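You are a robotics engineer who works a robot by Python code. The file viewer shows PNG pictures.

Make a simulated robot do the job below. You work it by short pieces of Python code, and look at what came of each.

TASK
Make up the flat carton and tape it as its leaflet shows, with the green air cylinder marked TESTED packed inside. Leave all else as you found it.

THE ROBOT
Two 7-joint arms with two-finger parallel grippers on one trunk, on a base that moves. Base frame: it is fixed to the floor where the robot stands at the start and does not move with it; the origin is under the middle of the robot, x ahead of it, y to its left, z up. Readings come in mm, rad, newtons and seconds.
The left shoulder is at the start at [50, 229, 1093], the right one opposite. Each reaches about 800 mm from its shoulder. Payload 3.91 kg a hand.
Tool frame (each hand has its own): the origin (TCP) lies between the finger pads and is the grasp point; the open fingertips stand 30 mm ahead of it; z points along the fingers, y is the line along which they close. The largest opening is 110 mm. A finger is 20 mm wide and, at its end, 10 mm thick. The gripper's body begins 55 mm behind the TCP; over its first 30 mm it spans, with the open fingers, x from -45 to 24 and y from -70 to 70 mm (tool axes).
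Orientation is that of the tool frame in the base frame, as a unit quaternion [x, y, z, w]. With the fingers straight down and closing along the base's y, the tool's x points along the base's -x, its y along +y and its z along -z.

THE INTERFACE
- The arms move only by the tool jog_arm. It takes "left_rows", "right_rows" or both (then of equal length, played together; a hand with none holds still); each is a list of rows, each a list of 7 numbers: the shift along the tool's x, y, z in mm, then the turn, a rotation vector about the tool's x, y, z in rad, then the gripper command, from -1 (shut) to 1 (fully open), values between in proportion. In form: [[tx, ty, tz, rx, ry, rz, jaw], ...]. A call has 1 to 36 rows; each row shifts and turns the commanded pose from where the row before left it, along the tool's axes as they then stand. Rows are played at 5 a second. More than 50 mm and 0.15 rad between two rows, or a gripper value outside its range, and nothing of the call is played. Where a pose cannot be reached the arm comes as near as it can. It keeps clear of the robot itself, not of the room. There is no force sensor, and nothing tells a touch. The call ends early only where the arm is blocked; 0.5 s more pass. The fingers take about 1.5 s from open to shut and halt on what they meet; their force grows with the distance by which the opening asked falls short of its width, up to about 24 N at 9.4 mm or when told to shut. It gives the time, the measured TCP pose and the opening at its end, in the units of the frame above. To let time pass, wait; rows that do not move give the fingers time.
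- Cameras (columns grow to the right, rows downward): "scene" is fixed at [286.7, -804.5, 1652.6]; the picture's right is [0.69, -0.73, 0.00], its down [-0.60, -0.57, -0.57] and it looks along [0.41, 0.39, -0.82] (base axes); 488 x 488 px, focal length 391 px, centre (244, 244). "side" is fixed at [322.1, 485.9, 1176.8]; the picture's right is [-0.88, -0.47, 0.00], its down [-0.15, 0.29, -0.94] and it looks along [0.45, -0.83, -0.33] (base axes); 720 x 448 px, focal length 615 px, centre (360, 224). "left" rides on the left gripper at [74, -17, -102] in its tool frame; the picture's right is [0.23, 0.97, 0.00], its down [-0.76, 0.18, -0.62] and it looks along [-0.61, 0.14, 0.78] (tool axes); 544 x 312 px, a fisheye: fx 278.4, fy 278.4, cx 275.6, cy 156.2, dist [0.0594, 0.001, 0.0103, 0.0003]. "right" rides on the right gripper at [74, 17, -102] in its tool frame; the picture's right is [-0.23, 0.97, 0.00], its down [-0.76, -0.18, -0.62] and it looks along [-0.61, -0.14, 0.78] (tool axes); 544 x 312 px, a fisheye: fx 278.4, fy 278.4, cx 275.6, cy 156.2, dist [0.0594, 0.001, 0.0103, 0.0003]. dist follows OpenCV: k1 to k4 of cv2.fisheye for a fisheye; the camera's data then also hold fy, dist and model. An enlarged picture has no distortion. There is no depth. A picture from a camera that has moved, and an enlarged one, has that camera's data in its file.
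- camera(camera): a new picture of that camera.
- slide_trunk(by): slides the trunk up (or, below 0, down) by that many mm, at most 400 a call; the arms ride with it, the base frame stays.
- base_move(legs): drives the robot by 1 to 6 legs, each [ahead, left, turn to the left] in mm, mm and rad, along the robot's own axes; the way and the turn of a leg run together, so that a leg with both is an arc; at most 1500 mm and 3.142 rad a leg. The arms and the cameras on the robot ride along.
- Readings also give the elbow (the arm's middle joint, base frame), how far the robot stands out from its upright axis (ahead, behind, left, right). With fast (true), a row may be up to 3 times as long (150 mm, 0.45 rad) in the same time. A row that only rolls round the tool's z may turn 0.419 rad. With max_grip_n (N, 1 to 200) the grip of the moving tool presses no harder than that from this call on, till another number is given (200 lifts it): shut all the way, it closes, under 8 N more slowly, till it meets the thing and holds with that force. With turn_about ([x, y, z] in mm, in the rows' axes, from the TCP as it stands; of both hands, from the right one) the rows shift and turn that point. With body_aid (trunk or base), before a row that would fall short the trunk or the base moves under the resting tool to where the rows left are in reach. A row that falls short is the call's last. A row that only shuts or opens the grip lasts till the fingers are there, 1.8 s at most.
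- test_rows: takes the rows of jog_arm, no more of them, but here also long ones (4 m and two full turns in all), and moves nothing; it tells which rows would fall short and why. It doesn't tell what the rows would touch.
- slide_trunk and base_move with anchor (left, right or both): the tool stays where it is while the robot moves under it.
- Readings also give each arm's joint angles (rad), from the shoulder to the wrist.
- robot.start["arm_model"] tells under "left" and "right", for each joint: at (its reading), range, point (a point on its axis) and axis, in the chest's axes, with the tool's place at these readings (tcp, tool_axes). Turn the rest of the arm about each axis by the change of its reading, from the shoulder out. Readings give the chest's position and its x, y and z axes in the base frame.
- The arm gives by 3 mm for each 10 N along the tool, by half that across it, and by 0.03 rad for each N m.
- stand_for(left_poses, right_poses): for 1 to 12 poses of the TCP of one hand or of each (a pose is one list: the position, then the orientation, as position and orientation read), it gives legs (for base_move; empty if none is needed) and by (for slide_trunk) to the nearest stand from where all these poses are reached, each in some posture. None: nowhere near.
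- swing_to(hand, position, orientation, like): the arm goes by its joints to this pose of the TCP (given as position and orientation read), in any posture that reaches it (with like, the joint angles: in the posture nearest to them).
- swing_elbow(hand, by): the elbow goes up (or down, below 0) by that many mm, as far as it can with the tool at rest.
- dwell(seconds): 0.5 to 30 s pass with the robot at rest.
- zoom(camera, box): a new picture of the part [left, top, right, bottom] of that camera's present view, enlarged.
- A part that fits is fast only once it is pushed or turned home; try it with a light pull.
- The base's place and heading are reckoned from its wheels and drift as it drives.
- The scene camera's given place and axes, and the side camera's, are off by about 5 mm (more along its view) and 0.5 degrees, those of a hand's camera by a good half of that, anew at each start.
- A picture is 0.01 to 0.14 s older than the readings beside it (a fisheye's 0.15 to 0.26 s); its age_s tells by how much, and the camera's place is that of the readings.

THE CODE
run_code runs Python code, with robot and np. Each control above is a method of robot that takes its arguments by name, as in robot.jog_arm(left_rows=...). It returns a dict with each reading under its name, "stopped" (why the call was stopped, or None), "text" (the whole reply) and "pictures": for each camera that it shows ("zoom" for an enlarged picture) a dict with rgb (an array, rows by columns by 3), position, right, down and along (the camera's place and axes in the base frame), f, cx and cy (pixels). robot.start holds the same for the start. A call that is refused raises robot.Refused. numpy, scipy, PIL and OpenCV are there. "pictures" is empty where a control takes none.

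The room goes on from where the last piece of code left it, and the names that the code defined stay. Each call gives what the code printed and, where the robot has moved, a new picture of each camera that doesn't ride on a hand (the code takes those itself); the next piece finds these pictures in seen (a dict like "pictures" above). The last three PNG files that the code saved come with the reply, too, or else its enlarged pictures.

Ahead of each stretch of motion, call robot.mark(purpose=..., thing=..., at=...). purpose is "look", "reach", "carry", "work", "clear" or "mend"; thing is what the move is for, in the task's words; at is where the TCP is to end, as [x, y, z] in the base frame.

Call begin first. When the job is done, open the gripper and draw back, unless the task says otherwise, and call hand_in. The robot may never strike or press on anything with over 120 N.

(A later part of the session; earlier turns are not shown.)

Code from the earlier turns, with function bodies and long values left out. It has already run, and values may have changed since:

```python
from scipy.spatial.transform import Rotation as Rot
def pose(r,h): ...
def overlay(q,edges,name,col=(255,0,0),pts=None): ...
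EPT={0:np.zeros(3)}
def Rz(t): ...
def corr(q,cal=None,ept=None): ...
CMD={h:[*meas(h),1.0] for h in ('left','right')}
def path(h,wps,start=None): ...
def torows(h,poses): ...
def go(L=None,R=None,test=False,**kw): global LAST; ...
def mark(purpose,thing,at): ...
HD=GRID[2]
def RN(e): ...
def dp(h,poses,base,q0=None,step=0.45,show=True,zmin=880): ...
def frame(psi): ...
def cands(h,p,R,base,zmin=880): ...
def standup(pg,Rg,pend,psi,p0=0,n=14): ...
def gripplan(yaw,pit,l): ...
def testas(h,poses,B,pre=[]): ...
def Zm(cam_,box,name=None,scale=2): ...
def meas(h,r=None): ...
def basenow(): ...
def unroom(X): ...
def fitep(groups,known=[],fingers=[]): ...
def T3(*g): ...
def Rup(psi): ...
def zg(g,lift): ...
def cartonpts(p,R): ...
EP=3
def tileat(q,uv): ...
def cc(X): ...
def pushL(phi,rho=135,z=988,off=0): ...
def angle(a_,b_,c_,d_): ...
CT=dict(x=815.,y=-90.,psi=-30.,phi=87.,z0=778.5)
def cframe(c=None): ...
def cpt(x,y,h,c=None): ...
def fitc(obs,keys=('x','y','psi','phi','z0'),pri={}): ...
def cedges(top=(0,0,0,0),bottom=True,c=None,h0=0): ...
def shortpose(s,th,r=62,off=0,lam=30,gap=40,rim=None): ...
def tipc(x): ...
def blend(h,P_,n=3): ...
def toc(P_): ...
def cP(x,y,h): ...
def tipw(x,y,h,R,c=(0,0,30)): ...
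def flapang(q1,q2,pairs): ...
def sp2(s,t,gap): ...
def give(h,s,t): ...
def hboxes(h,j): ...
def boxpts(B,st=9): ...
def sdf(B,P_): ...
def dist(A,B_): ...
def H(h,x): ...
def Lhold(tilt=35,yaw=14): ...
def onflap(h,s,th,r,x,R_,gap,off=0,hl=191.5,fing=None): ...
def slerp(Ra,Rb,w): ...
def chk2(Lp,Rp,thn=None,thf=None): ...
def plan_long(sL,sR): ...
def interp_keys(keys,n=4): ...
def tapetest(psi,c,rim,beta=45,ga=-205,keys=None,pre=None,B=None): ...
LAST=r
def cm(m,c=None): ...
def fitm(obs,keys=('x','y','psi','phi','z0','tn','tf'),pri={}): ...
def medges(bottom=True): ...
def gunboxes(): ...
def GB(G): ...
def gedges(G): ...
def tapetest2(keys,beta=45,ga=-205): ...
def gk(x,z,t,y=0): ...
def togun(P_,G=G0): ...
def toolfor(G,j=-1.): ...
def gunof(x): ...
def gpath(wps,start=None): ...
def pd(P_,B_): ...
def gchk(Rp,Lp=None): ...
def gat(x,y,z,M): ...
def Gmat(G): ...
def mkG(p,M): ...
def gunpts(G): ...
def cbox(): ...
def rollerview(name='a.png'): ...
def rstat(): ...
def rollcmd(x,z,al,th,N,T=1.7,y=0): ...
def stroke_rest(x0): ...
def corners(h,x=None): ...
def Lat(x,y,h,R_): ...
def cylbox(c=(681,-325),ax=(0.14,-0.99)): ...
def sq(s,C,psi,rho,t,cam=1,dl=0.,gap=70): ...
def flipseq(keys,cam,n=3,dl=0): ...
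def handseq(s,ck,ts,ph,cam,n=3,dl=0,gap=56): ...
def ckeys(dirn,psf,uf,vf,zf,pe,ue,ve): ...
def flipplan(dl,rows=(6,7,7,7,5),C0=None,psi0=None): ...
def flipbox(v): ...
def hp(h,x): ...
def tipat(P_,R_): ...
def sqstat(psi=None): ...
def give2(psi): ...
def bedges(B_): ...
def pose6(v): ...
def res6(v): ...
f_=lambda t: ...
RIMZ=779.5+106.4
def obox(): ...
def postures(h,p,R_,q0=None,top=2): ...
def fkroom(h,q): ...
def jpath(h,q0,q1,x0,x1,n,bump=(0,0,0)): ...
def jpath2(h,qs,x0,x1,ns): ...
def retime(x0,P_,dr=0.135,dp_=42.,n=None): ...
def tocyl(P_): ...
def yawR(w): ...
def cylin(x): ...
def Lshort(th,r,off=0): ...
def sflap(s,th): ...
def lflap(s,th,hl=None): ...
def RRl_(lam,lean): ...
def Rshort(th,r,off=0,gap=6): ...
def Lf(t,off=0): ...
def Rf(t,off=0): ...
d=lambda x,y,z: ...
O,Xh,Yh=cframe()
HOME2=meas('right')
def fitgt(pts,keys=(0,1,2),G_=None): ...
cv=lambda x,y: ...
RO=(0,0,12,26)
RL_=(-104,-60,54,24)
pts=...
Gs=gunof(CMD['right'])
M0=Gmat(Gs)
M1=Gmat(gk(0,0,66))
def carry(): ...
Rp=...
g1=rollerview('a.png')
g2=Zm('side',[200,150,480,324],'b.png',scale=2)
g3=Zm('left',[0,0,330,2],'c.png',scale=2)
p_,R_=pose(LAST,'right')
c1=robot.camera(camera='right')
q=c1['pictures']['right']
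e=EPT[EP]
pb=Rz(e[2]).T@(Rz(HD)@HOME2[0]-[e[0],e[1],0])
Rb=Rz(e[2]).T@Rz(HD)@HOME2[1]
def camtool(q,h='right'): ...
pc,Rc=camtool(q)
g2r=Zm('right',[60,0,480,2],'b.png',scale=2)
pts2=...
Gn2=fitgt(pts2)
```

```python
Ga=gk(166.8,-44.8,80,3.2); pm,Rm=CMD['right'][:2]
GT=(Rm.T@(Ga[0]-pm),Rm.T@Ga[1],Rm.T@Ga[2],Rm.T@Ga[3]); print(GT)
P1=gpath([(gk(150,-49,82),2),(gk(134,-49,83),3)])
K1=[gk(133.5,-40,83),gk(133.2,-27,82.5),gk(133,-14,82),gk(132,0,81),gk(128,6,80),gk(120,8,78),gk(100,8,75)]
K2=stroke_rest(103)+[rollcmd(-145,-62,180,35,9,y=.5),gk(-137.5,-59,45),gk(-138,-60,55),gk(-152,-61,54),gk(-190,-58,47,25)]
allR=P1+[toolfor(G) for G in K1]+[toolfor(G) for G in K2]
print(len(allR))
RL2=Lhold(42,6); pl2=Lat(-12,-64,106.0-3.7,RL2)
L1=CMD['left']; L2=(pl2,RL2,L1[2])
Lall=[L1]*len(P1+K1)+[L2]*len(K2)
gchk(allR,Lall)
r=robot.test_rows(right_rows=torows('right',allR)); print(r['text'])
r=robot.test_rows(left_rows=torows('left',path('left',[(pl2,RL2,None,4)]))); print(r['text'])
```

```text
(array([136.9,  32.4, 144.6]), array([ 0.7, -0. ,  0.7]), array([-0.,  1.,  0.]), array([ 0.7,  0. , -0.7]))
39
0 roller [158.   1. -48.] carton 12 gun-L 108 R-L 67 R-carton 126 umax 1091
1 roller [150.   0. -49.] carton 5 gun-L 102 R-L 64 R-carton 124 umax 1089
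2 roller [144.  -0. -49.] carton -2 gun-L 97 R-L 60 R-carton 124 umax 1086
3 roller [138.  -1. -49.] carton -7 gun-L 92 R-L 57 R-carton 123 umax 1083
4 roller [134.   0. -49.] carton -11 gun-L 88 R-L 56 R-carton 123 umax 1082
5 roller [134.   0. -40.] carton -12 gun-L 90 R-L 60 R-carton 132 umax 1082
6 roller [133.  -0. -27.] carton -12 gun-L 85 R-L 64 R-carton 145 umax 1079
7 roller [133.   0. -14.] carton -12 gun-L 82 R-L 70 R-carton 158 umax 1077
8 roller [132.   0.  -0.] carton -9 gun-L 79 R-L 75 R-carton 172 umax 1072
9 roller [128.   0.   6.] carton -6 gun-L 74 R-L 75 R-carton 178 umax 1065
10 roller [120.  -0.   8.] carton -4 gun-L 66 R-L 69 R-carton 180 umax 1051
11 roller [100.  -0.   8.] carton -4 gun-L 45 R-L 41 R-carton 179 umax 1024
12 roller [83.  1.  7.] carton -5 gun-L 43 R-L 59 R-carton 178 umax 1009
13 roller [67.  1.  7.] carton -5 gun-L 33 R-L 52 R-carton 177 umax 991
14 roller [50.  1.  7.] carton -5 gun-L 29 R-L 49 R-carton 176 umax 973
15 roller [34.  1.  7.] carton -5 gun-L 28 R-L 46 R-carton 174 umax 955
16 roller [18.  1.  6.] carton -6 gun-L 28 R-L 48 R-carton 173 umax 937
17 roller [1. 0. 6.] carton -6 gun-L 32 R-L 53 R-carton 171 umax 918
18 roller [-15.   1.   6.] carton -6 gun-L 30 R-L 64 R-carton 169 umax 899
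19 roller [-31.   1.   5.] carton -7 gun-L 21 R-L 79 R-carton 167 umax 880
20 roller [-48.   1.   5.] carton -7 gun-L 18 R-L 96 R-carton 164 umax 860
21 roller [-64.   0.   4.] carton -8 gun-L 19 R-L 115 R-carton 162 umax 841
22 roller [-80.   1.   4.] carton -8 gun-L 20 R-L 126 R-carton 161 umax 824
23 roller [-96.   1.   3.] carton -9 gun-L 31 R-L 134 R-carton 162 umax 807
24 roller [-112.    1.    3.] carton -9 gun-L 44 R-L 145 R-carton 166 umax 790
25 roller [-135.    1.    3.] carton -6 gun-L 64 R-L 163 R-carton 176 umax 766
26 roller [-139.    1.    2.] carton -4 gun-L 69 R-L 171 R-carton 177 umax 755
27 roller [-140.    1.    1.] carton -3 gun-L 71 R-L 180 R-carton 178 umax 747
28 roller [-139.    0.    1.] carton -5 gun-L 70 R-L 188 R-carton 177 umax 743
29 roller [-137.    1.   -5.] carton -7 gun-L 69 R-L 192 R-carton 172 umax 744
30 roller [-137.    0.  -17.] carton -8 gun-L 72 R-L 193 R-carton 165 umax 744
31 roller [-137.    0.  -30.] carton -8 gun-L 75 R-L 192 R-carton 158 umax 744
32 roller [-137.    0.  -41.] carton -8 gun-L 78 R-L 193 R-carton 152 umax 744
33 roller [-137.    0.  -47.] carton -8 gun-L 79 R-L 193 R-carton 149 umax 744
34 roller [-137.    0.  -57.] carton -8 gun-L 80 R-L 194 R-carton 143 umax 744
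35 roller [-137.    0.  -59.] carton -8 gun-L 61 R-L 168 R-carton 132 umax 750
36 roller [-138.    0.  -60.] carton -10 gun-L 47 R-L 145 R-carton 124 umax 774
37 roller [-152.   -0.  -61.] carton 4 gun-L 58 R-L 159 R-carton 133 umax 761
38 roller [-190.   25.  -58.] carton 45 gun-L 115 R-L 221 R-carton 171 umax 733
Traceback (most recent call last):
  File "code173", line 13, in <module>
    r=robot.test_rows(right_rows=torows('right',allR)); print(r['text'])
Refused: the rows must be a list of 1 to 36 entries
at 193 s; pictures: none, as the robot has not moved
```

```python
pl2=Lat(-12,-68,105.8-3.7,RL2); L2=(pl2,RL2,L1[2]); print(corners('left',L2))
sub=allR[1:2]+allR[4:]
r=robot.test_rows(right_rows=torows('right',sub)); print(len(sub),r['text'])
r=robot.test_rows(left_rows=torows('left',path('left',[(pl2,RL2,None,4)]))); print(r['text'])
print([round(pd(gunpts(G),H('left',L2))) for G in K2])
```

```text
[[-56.8 -63.3 102.1]
 [ 32.8 -72.7 102.1]]
36 every row is in reach
every row is in reach
[46, 36, 33, 32, 32, 36, 33, 25, 22, 23, 24, 33, 46, 66, 71, 72, 71, 70, 73, 77, 79, 80, 82, 64, 51, 61, 117]
at 193 s; pictures: scene, side
```

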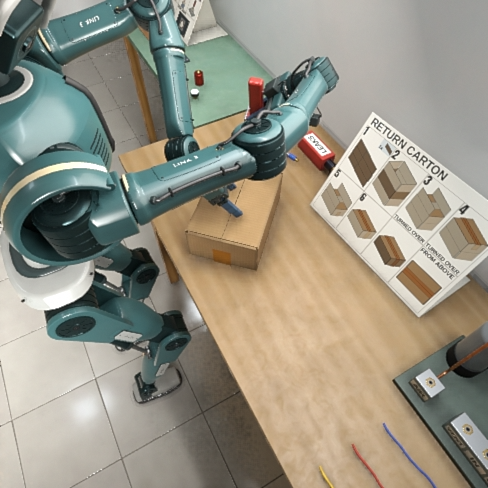

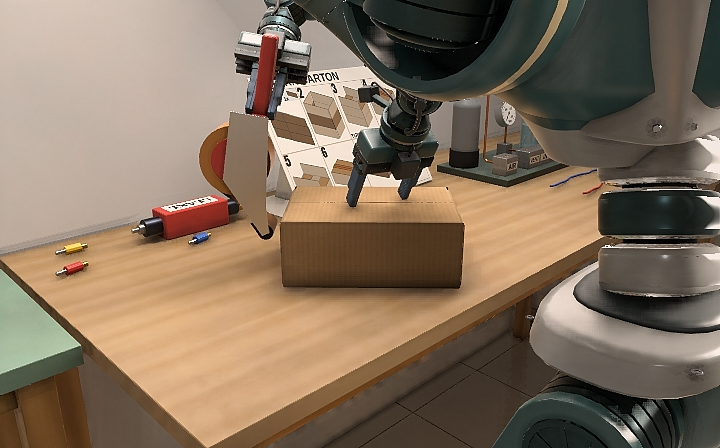

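```python
mark('work','tape on the carton',P1[-1][0])
go(None,P1); rstat(); print(corners('left'))
g1=rollerview('a.png')
g2=Zm('side',[230,180,370,267],'b.png',scale=2); overlay(corr(g2),gedges(gunof(meas('right')))+medges(False),'b.png')
g3=Zm('left',[0,0,330,2],'c.png',scale=2); overlay(corr(g3),medges(False),'c.png')
```

```text
left at [ 795.5 -102.   915.7] off [-0.8 -0.   3.5] rot [-0.1 -0.2  0.2] gap 80.4 q [1.852, -0.113, -2.211, 1.915, -2.182, 0.984, 2.011]
right at [ 921.7   -1.7 1039.6] off [3.9 1.1 1.2] rot [ 1.7 -1.8 -0.3] gap 22.4 q [1.646, 0.199, -1.838, 0.951, -0.552, 1.379, 1.3]
t 194.1 chest [ 406.3  -25.8 1197.8]
roller [146.3   2.3 -48. ] cmd [134.   0. -49.] theta 80.5 / 83.0 roll tilt 0.1 elbow [ 766. -292. 1218.]
[[-51.4  15.6 105.7]
 [ 29.  -24.8 105.6]]
at 194 s; pictures: scene, side, a.png, b.png, c.png
```

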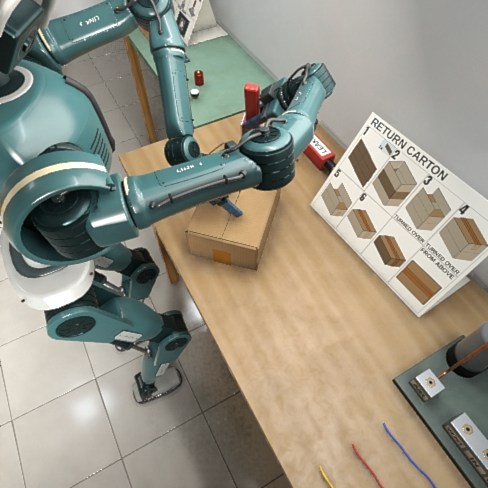

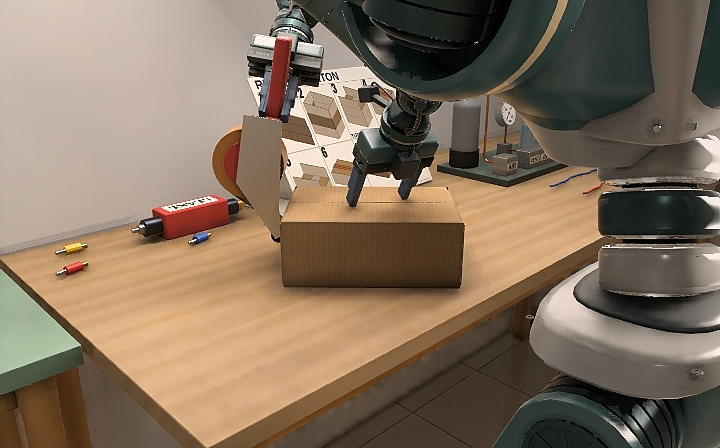

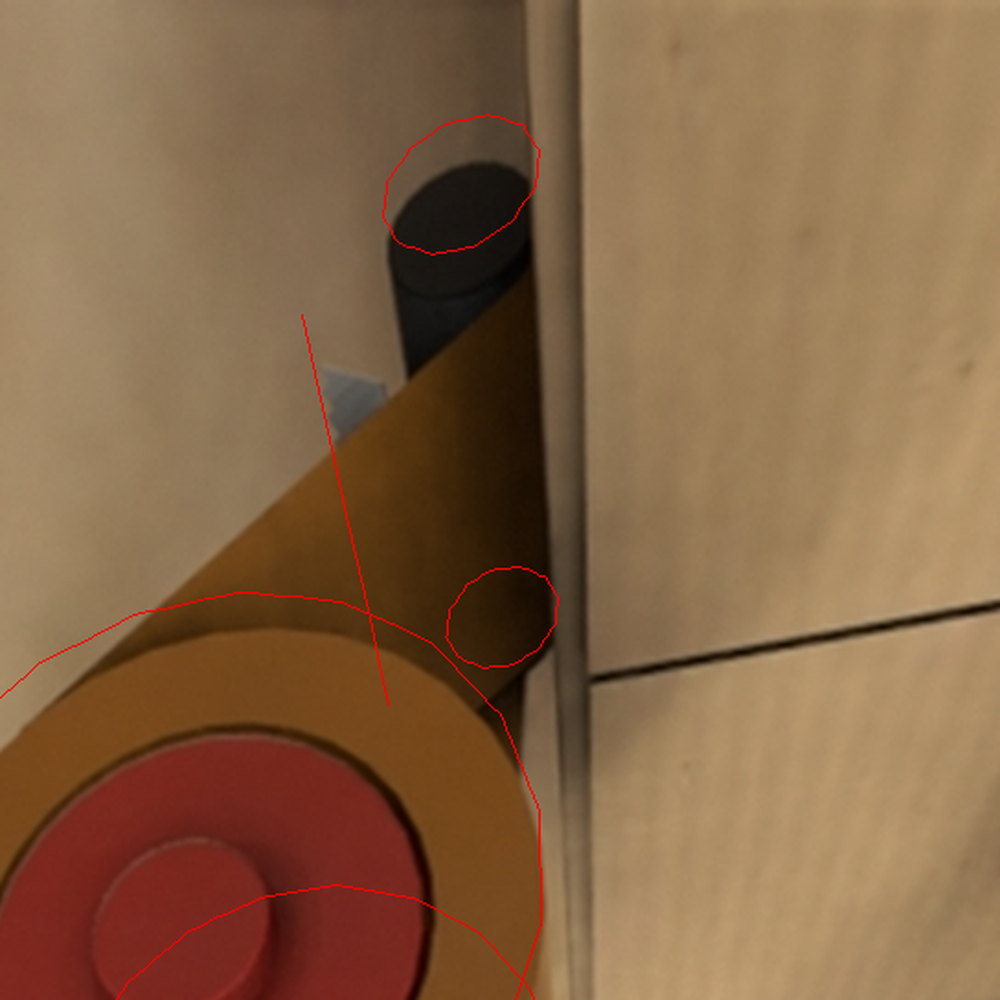

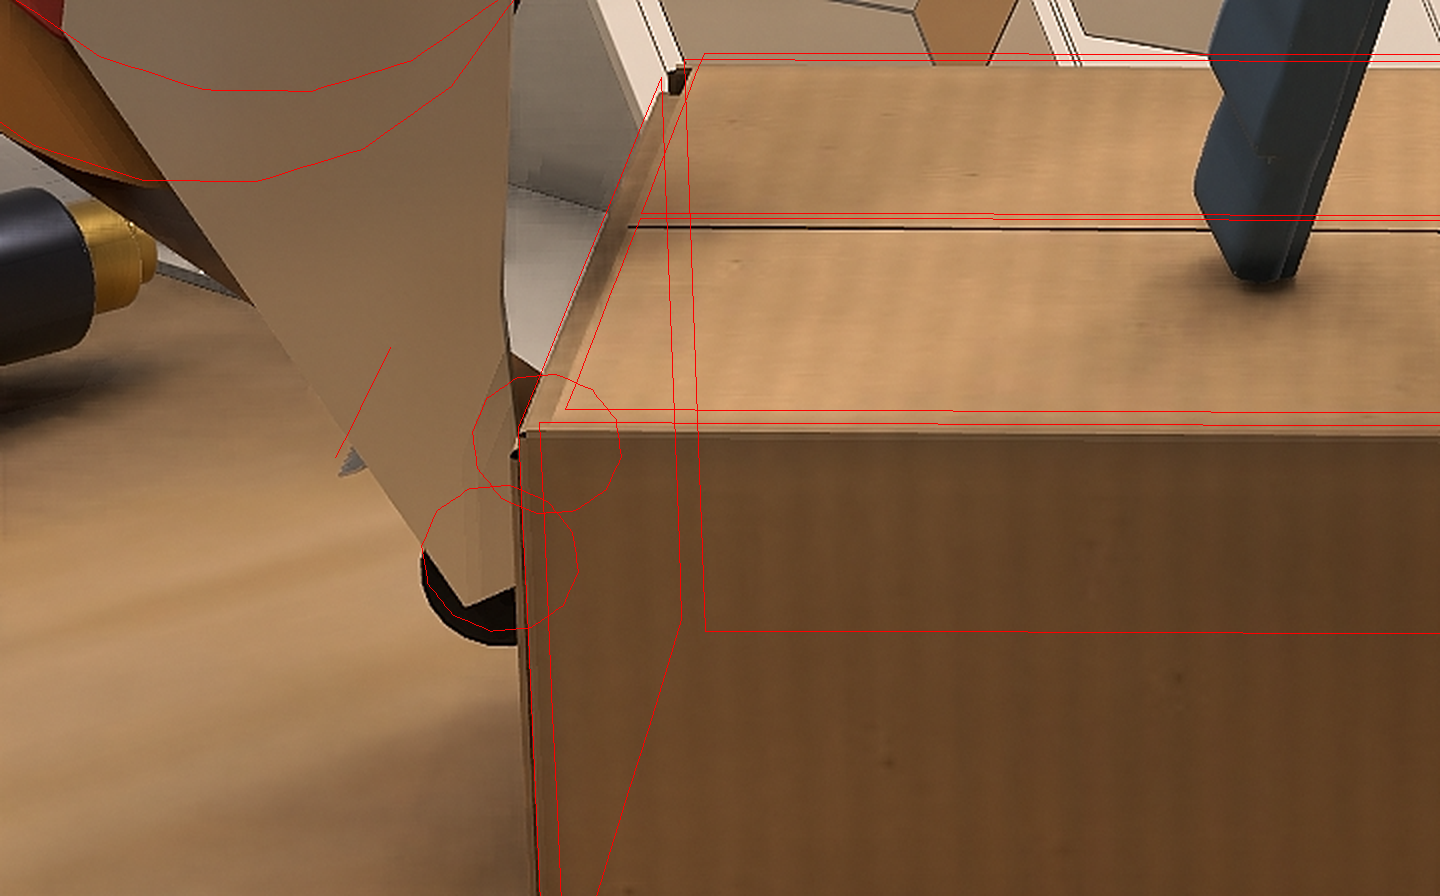

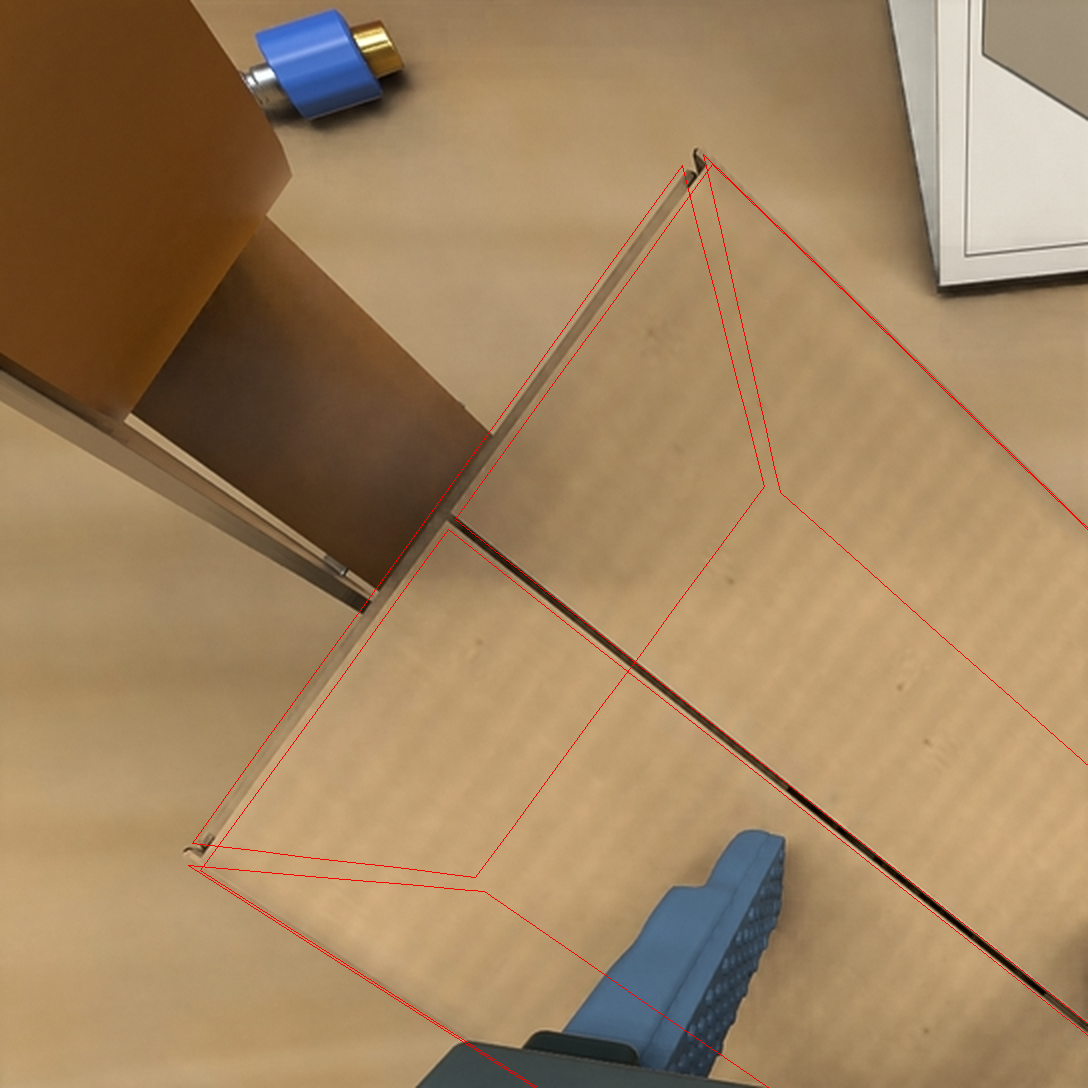

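```python
K1=[gk(133.5,-40,83),gk(133.2,-27,82.5),gk(133,-14,82),gk(132,-1,81),gk(128,5.3,80),gk(120,7.3,78),gk(110,7.3,76.5),gk(100,7.3,75)]
Rp=[toolfor(G) for G in K1]
mark('work','tape along the top seam',Rp[-1][0])
go(None,Rp); rstat(); print(corners('left'))
g1=Zm('right',[60,0,480,2],'a.png',scale=2)
g2=Zm('side',[230,160,390,260],'b.png',scale=2); overlay(corr(g2),gedges(gunof(meas('right'))),'b.png')
g3=Zm('left',[0,0,330,2],'c.png',scale=2); overlay(corr(g3),medges(False),'c.png')
```

```text
left at [ 795.3 -101.9  915.5] off [-1.1  0.   3.3] rot [-0.1 -0.4  0.3] gap 80.4 q [1.843, -0.115, -2.218, 1.911, -2.196, 0.986, 2.019]
right at [ 875.7  -49.3 1098.9] off [ 1.8 -2.5  5. ] rot [ 0.5 -0.2 -0.2] gap 21.9 q [1.777, 0.487, -1.815, 1.379, -0.548, 1.253, 1.353]
t 196.1 chest [ 405.9  -25.9 1201.3]
roller [101.2   2.6  12.5] cmd [100.   -0.    7.3] theta 74.5 / 75.0 roll tilt -0.2 elbow [ 734. -381. 1257.]
[[-51.4  15.6 105.5]
 [ 28.9 -25.  105.5]]
at 196 s; pictures: scene, side, a.png, b.png, c.png
```

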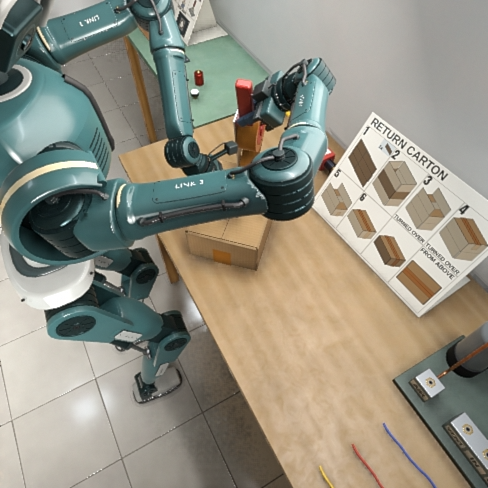

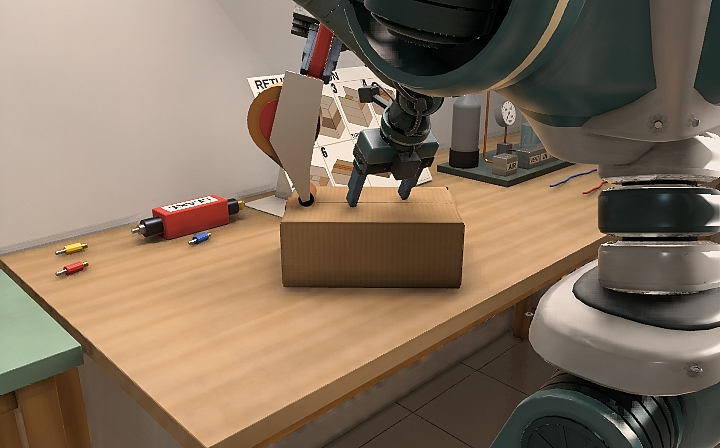

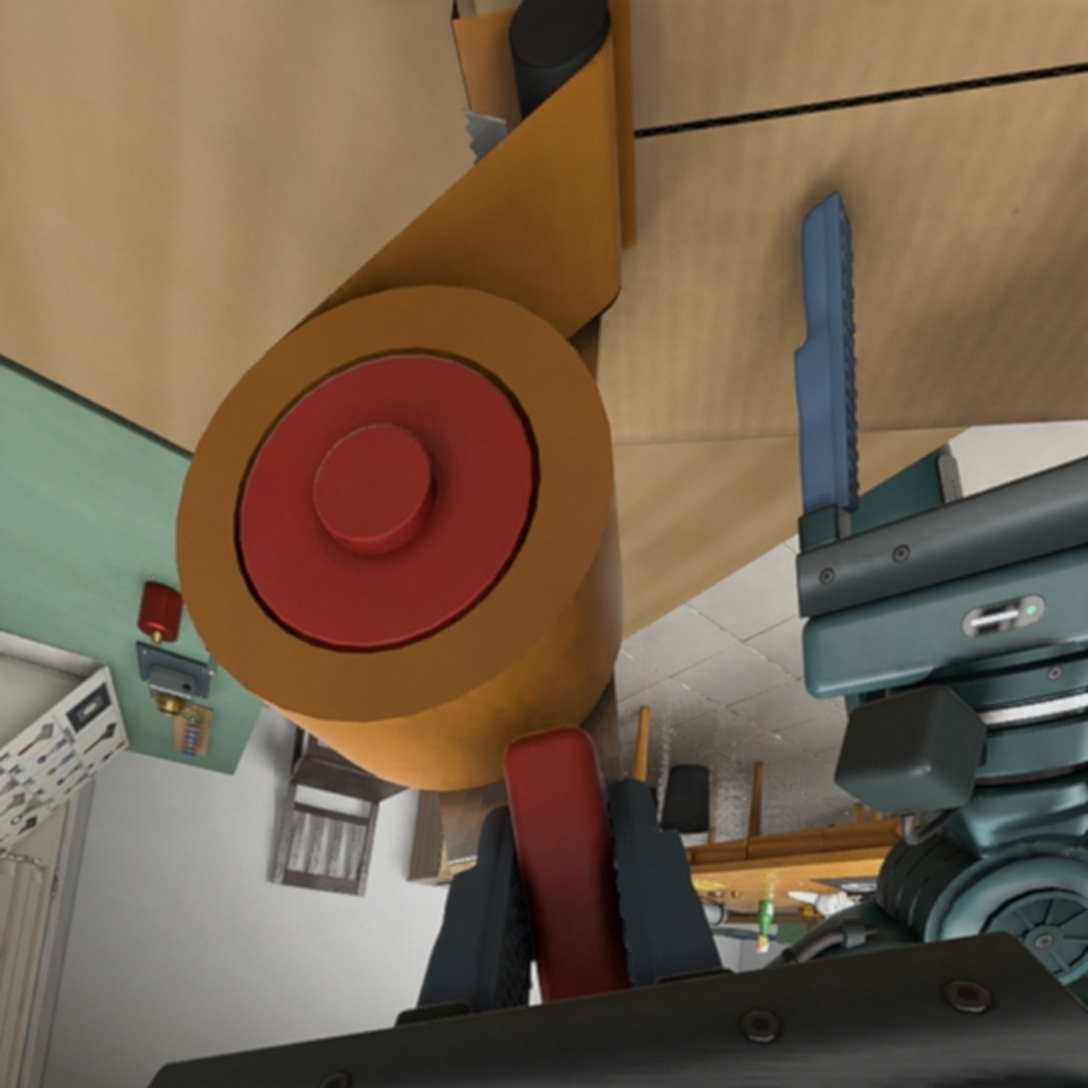

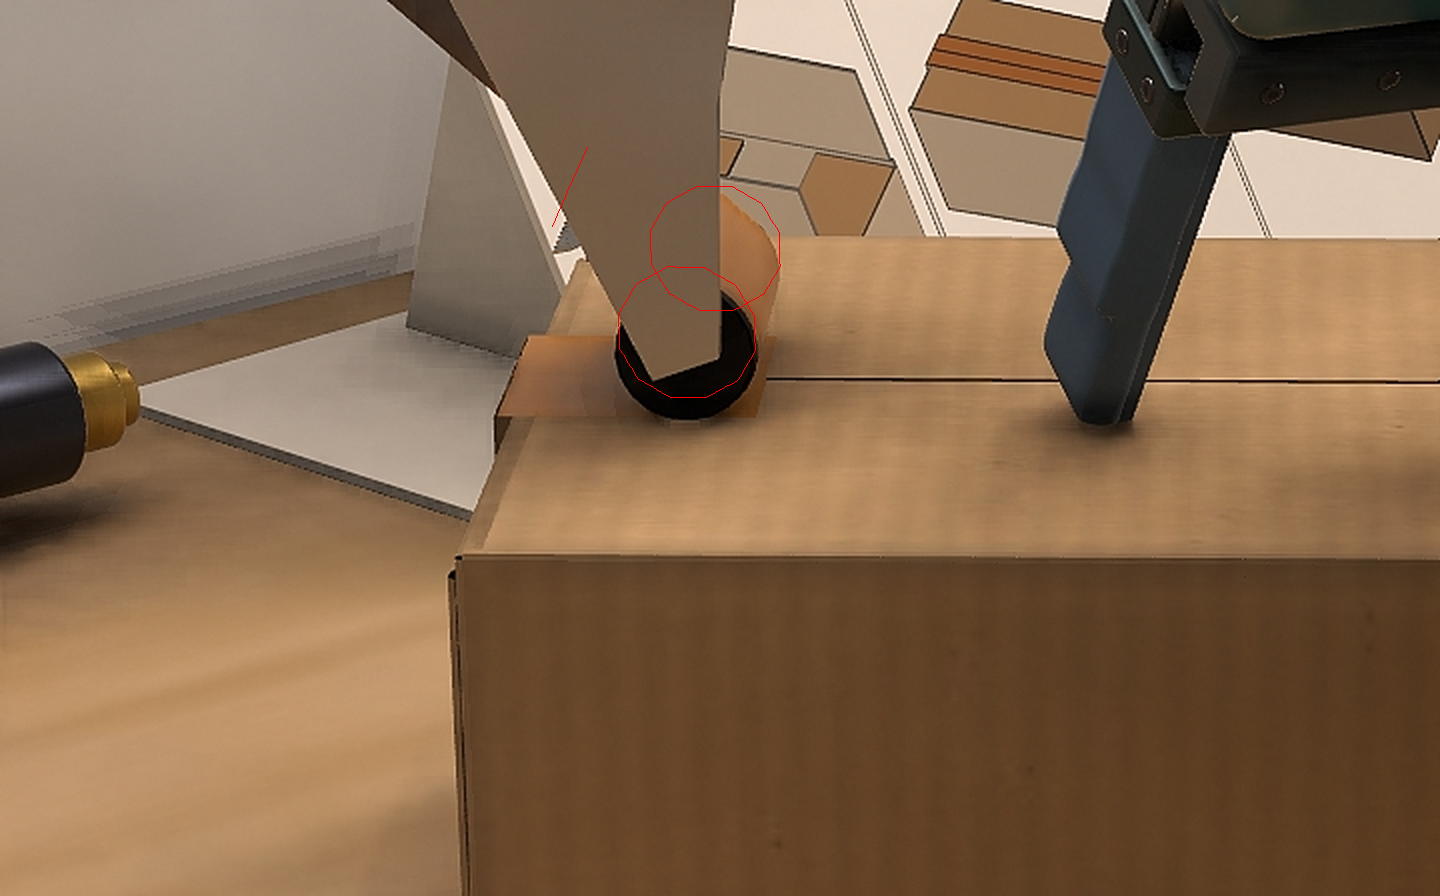

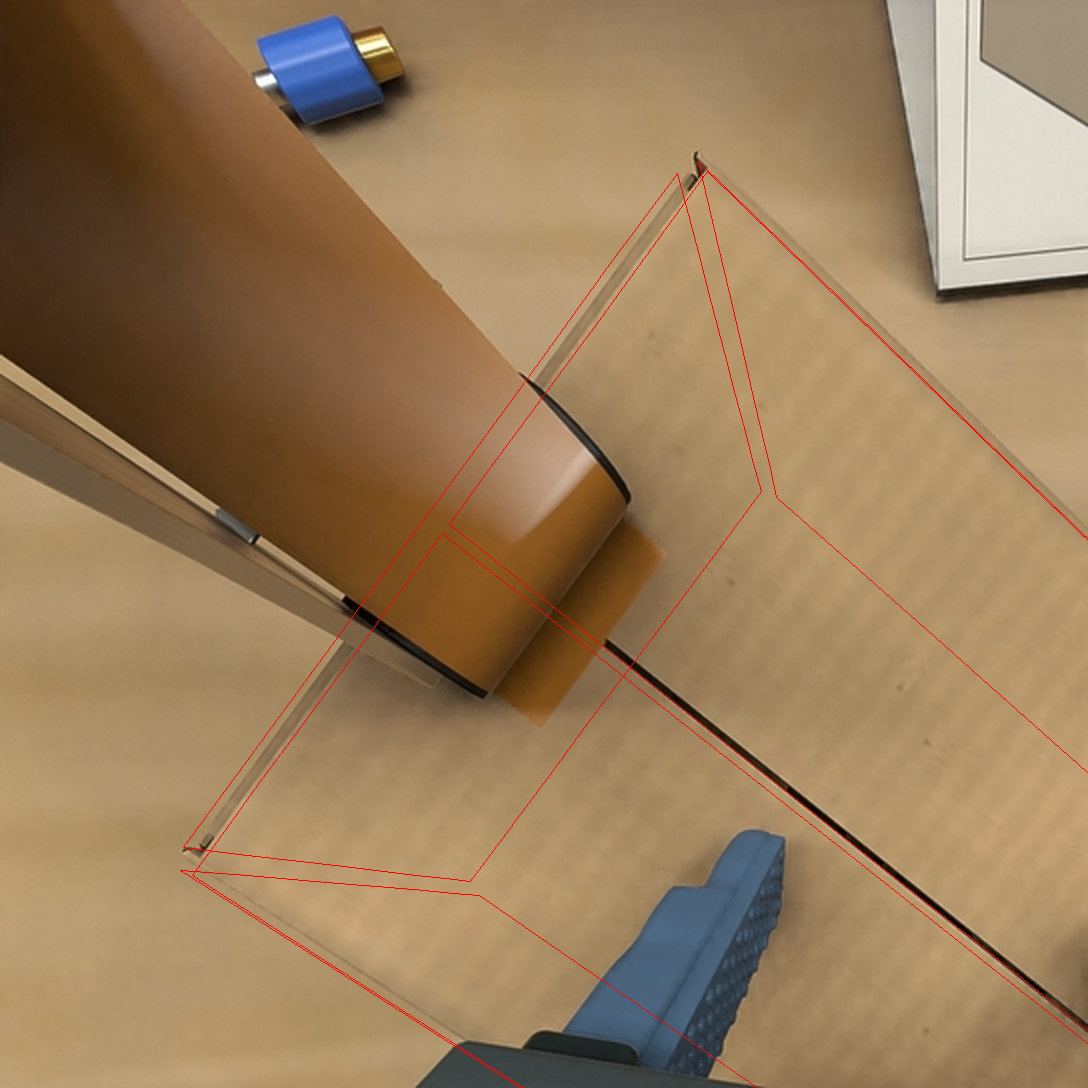

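```python
p0,R0,j0=CMD['left']
Lp=path('left',[(p0+[0,0,11]-3*Yh,R0,None,1),(pl2+[0,0,12]+4*Yh,RL2,None,3),(pl2,RL2,None,2)])
for x in Lp: print(corners('left',x).round().ravel(),'gun %.0f'%pd(gunpts(gunof(CMD['right'])),H('left',x)),'R %.0f'%dist(H('left',x),H('right',CMD['right']))[0])
mark('work','steadying the carton',pl2)
go(Lp,None); rstat(); print(corners('left'))
g2=Zm('side',[250,150,490,300],'b.png',scale=2); overlay(corr(g2),medges(False),'b.png')
g3=Zm('left',[60,0,480,2],'c.png',scale=2); overlay(corr(g3),medges(False),'c.png')
```

```text
[-51.  13. 113.  30. -27. 113.] gun 43 R 37
[-53.  -7. 114.  31. -38. 113.] gun 40 R 45
[-55. -39. 114.  33. -59. 114.] gun 45 R 54
[-57. -59. 114.  33. -69. 114.] gun 58 R 66
[-57. -62. 110.  33. -72. 110.] gun 59 R 69
[-57. -63. 102.  33. -73. 102.] gun 59 R 73
left at [746.4 -51.2 913.2] off [-0.8  0.9  2.8] rot [-0.4 -0.6  0.1] gap 79.7 q [1.731, 0.155, -2.302, 2.267, -2.817, 1.068, 1.984]
right at [ 875.7  -49.7 1098.8] off [ 1.8 -2.9  4.9] rot [ 0.6 -0.4 -0.2] gap 21.9 q [1.778, 0.49, -1.813, 1.381, -0.546, 1.253, 1.353]
t 197.7 chest [ 406.   -26.8 1200.9]
roller [101.6   2.9  12.5] cmd [100.   -0.    7.3] theta 74.3 / 75.0 roll tilt -0.1 elbow [ 735. -383. 1253.]
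[[-56.6 -64.1 105. ]
 [ 32.9 -73.7 105.1]]
at 198 s; pictures: scene, side, b.png, c.png
```

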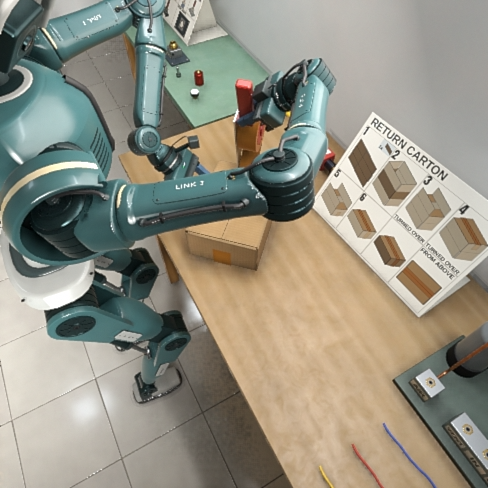

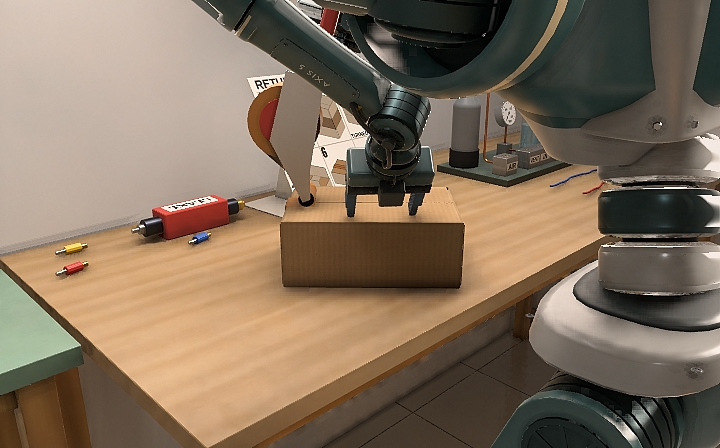

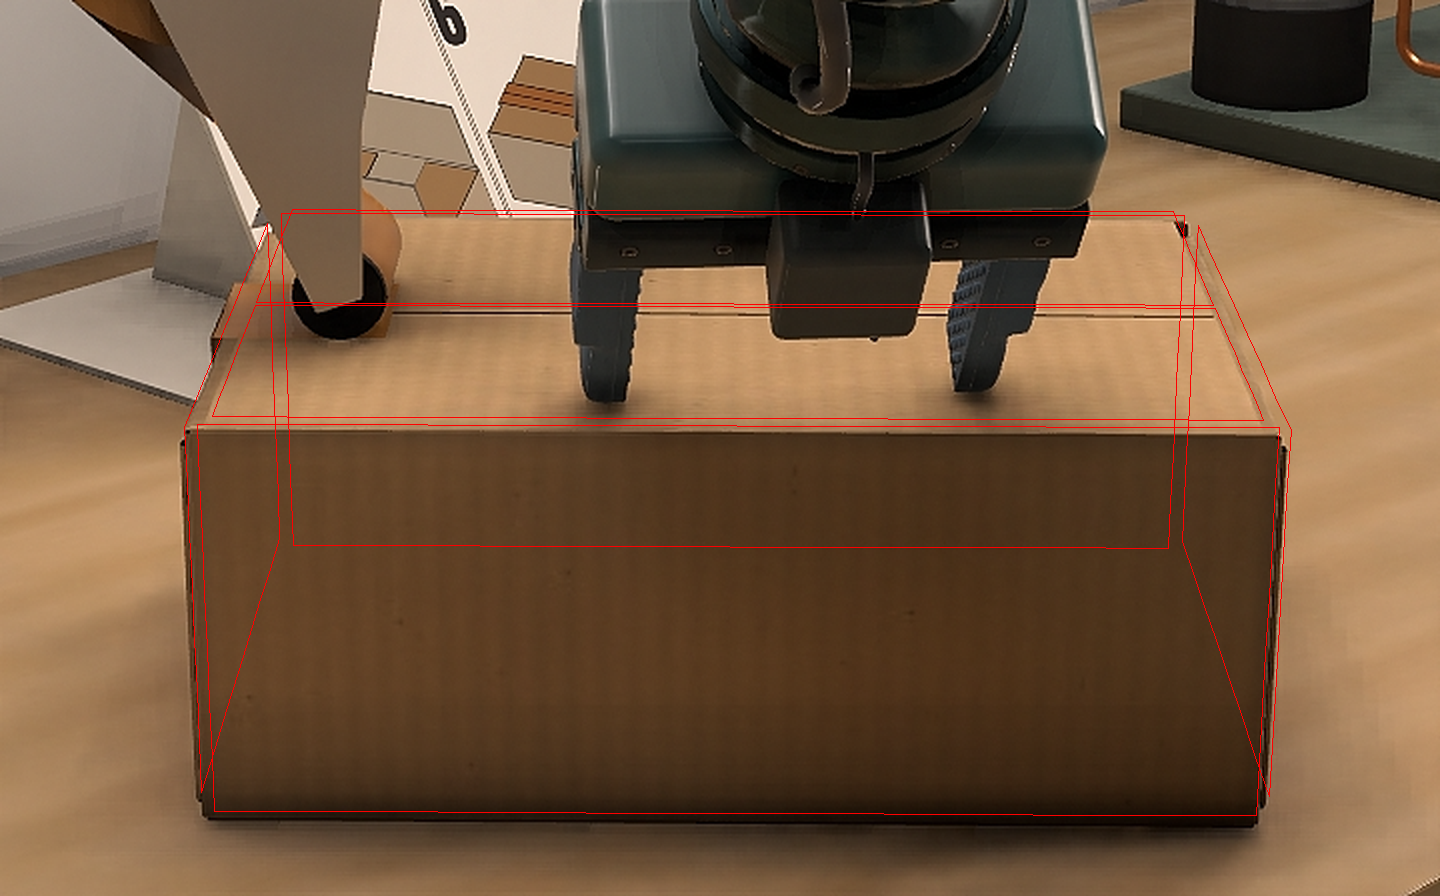

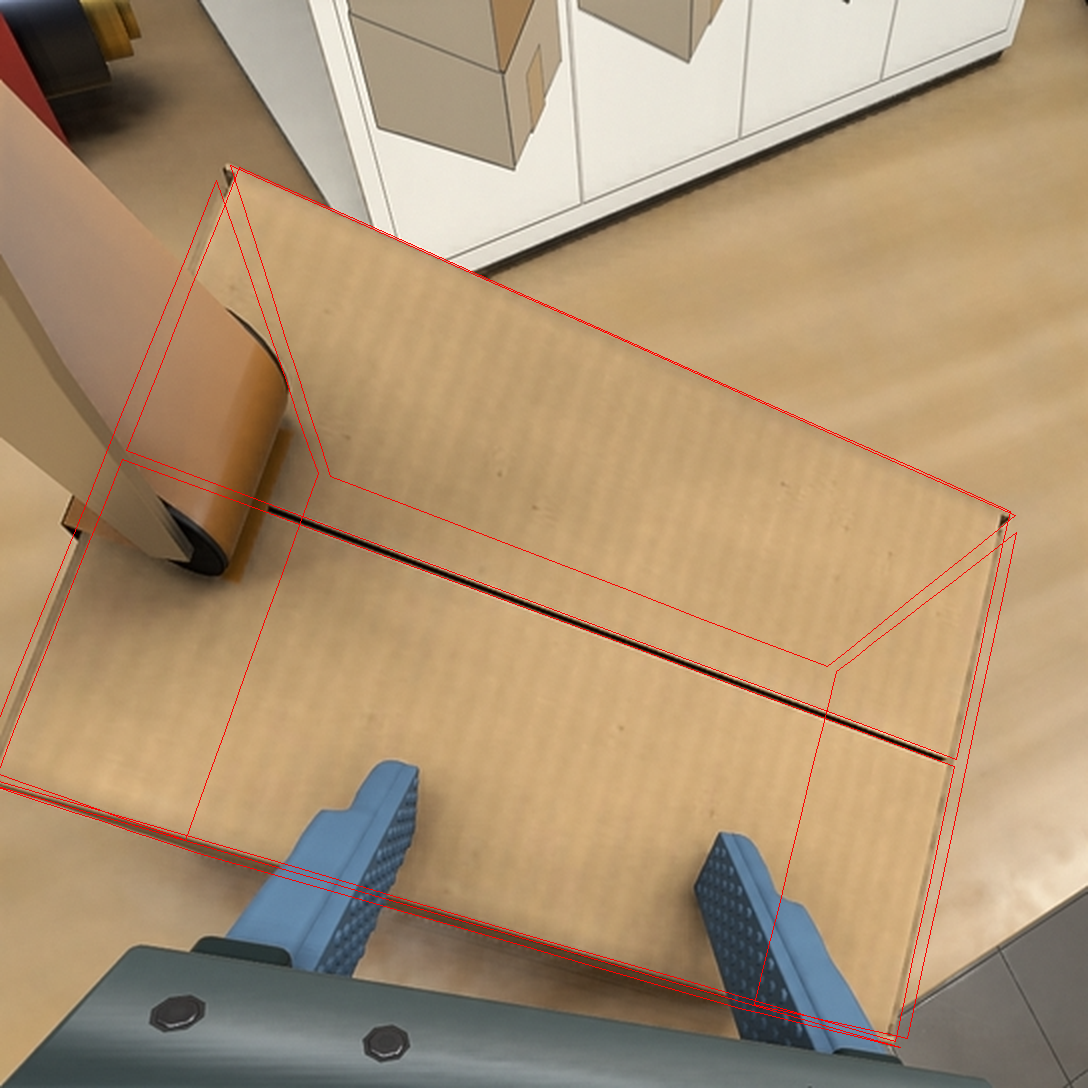

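```python
ZT=11.0
K2=stroke_rest(103)+[rollcmd(-145,-62,180,35,9,y=.5)]
# the right end is about 1 mm short of the model
K2=[(G[0]+(Xh*1.0 if i>=13 else 0)-.5*Yh,)+tuple(G[1:]) for i,G in enumerate(K2)]
Rp=[toolfor(G) for G in K2]
Rp.insert(13,toolfor(rollcmd(-118,ZT,90,51,9)))
print([toc(gunof(x)[0]).round().tolist() for x in Rp])
Lp=path('left',[(CMD['left'][0]-[0,0,.9],None,None,3)])
mark('work','tape along the top seam',Rp[-1][0])
go(Lp,Rp); rstat(); print(corners('left'))
g1=Zm('right',[60,0,480,2],'a.png',scale=2)
g2=Zm('scene',[160,150,300,290],'b.png',scale=2); overlay(corr(g2),gedges(gunof(meas('right'))),'b.png')
g3=Zm('left',[60,0,480,2],'c.png',scale=2); overlay(corr(g3),medges(False),'c.png')
```

```text
[[83.0, 0.0, 114.0], [67.0, -0.0, 114.0], [50.0, 0.0, 114.0], [34.0, -0.0, 113.0], [18.0, 0.0, 113.0], [1.0, -0.0, 113.0], [-15.0, 0.0, 112.0], [-31.0, -0.0, 112.0], [-48.0, 0.0, 112.0], [-64.0, -0.0, 111.0], [-80.0, 0.0, 111.0], [-96.0, 0.0, 110.0], [-112.0, 0.0, 110.0], [-127.0, 0.0, 110.0], [-134.0, 0.0, 110.0], [-138.0, 0.0, 109.0], [-139.0, 0.0, 108.0], [-138.0, -0.0, 107.0], [-136.0, 0.0, 102.0], [-136.0, -0.0, 90.0], [-136.0, -0.0, 77.0], [-136.0, -0.0, 66.0], [-136.0, -0.0, 60.0], [-136.0, -0.0, 50.0]]
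left at [748.3 -50.2 914. ] off [1.1 1.9 4.5] rot [-0.5 -0.8  0.6] gap 78.8 q [1.665, 0.222, -2.246, 2.265, -2.815, 1.1, 1.892]
right at [ 615.1 -309.7  972.4] off [-1.2 -4.7  6.4] rot [ 2.4 -1.9  0.9] gap 31.3 q [1.651, 1.904, -2.229, 2.14, -0.595, 1.201, 0.019]
t 202.9 chest [ 404.5  -27.3 1199.4]
roller [-133.7   -0.8  -42.1] cmd [-136.5   -0.   -56.6] theta 30.3 / 33.4 roll tilt -0.4 elbow [ 376. -550. 1180.]
[[-54.4 -62.9 105.9]
 [ 35.  -73.3 106. ]]
at 203 s; pictures: scene, side, a.png, b.png, c.png
```

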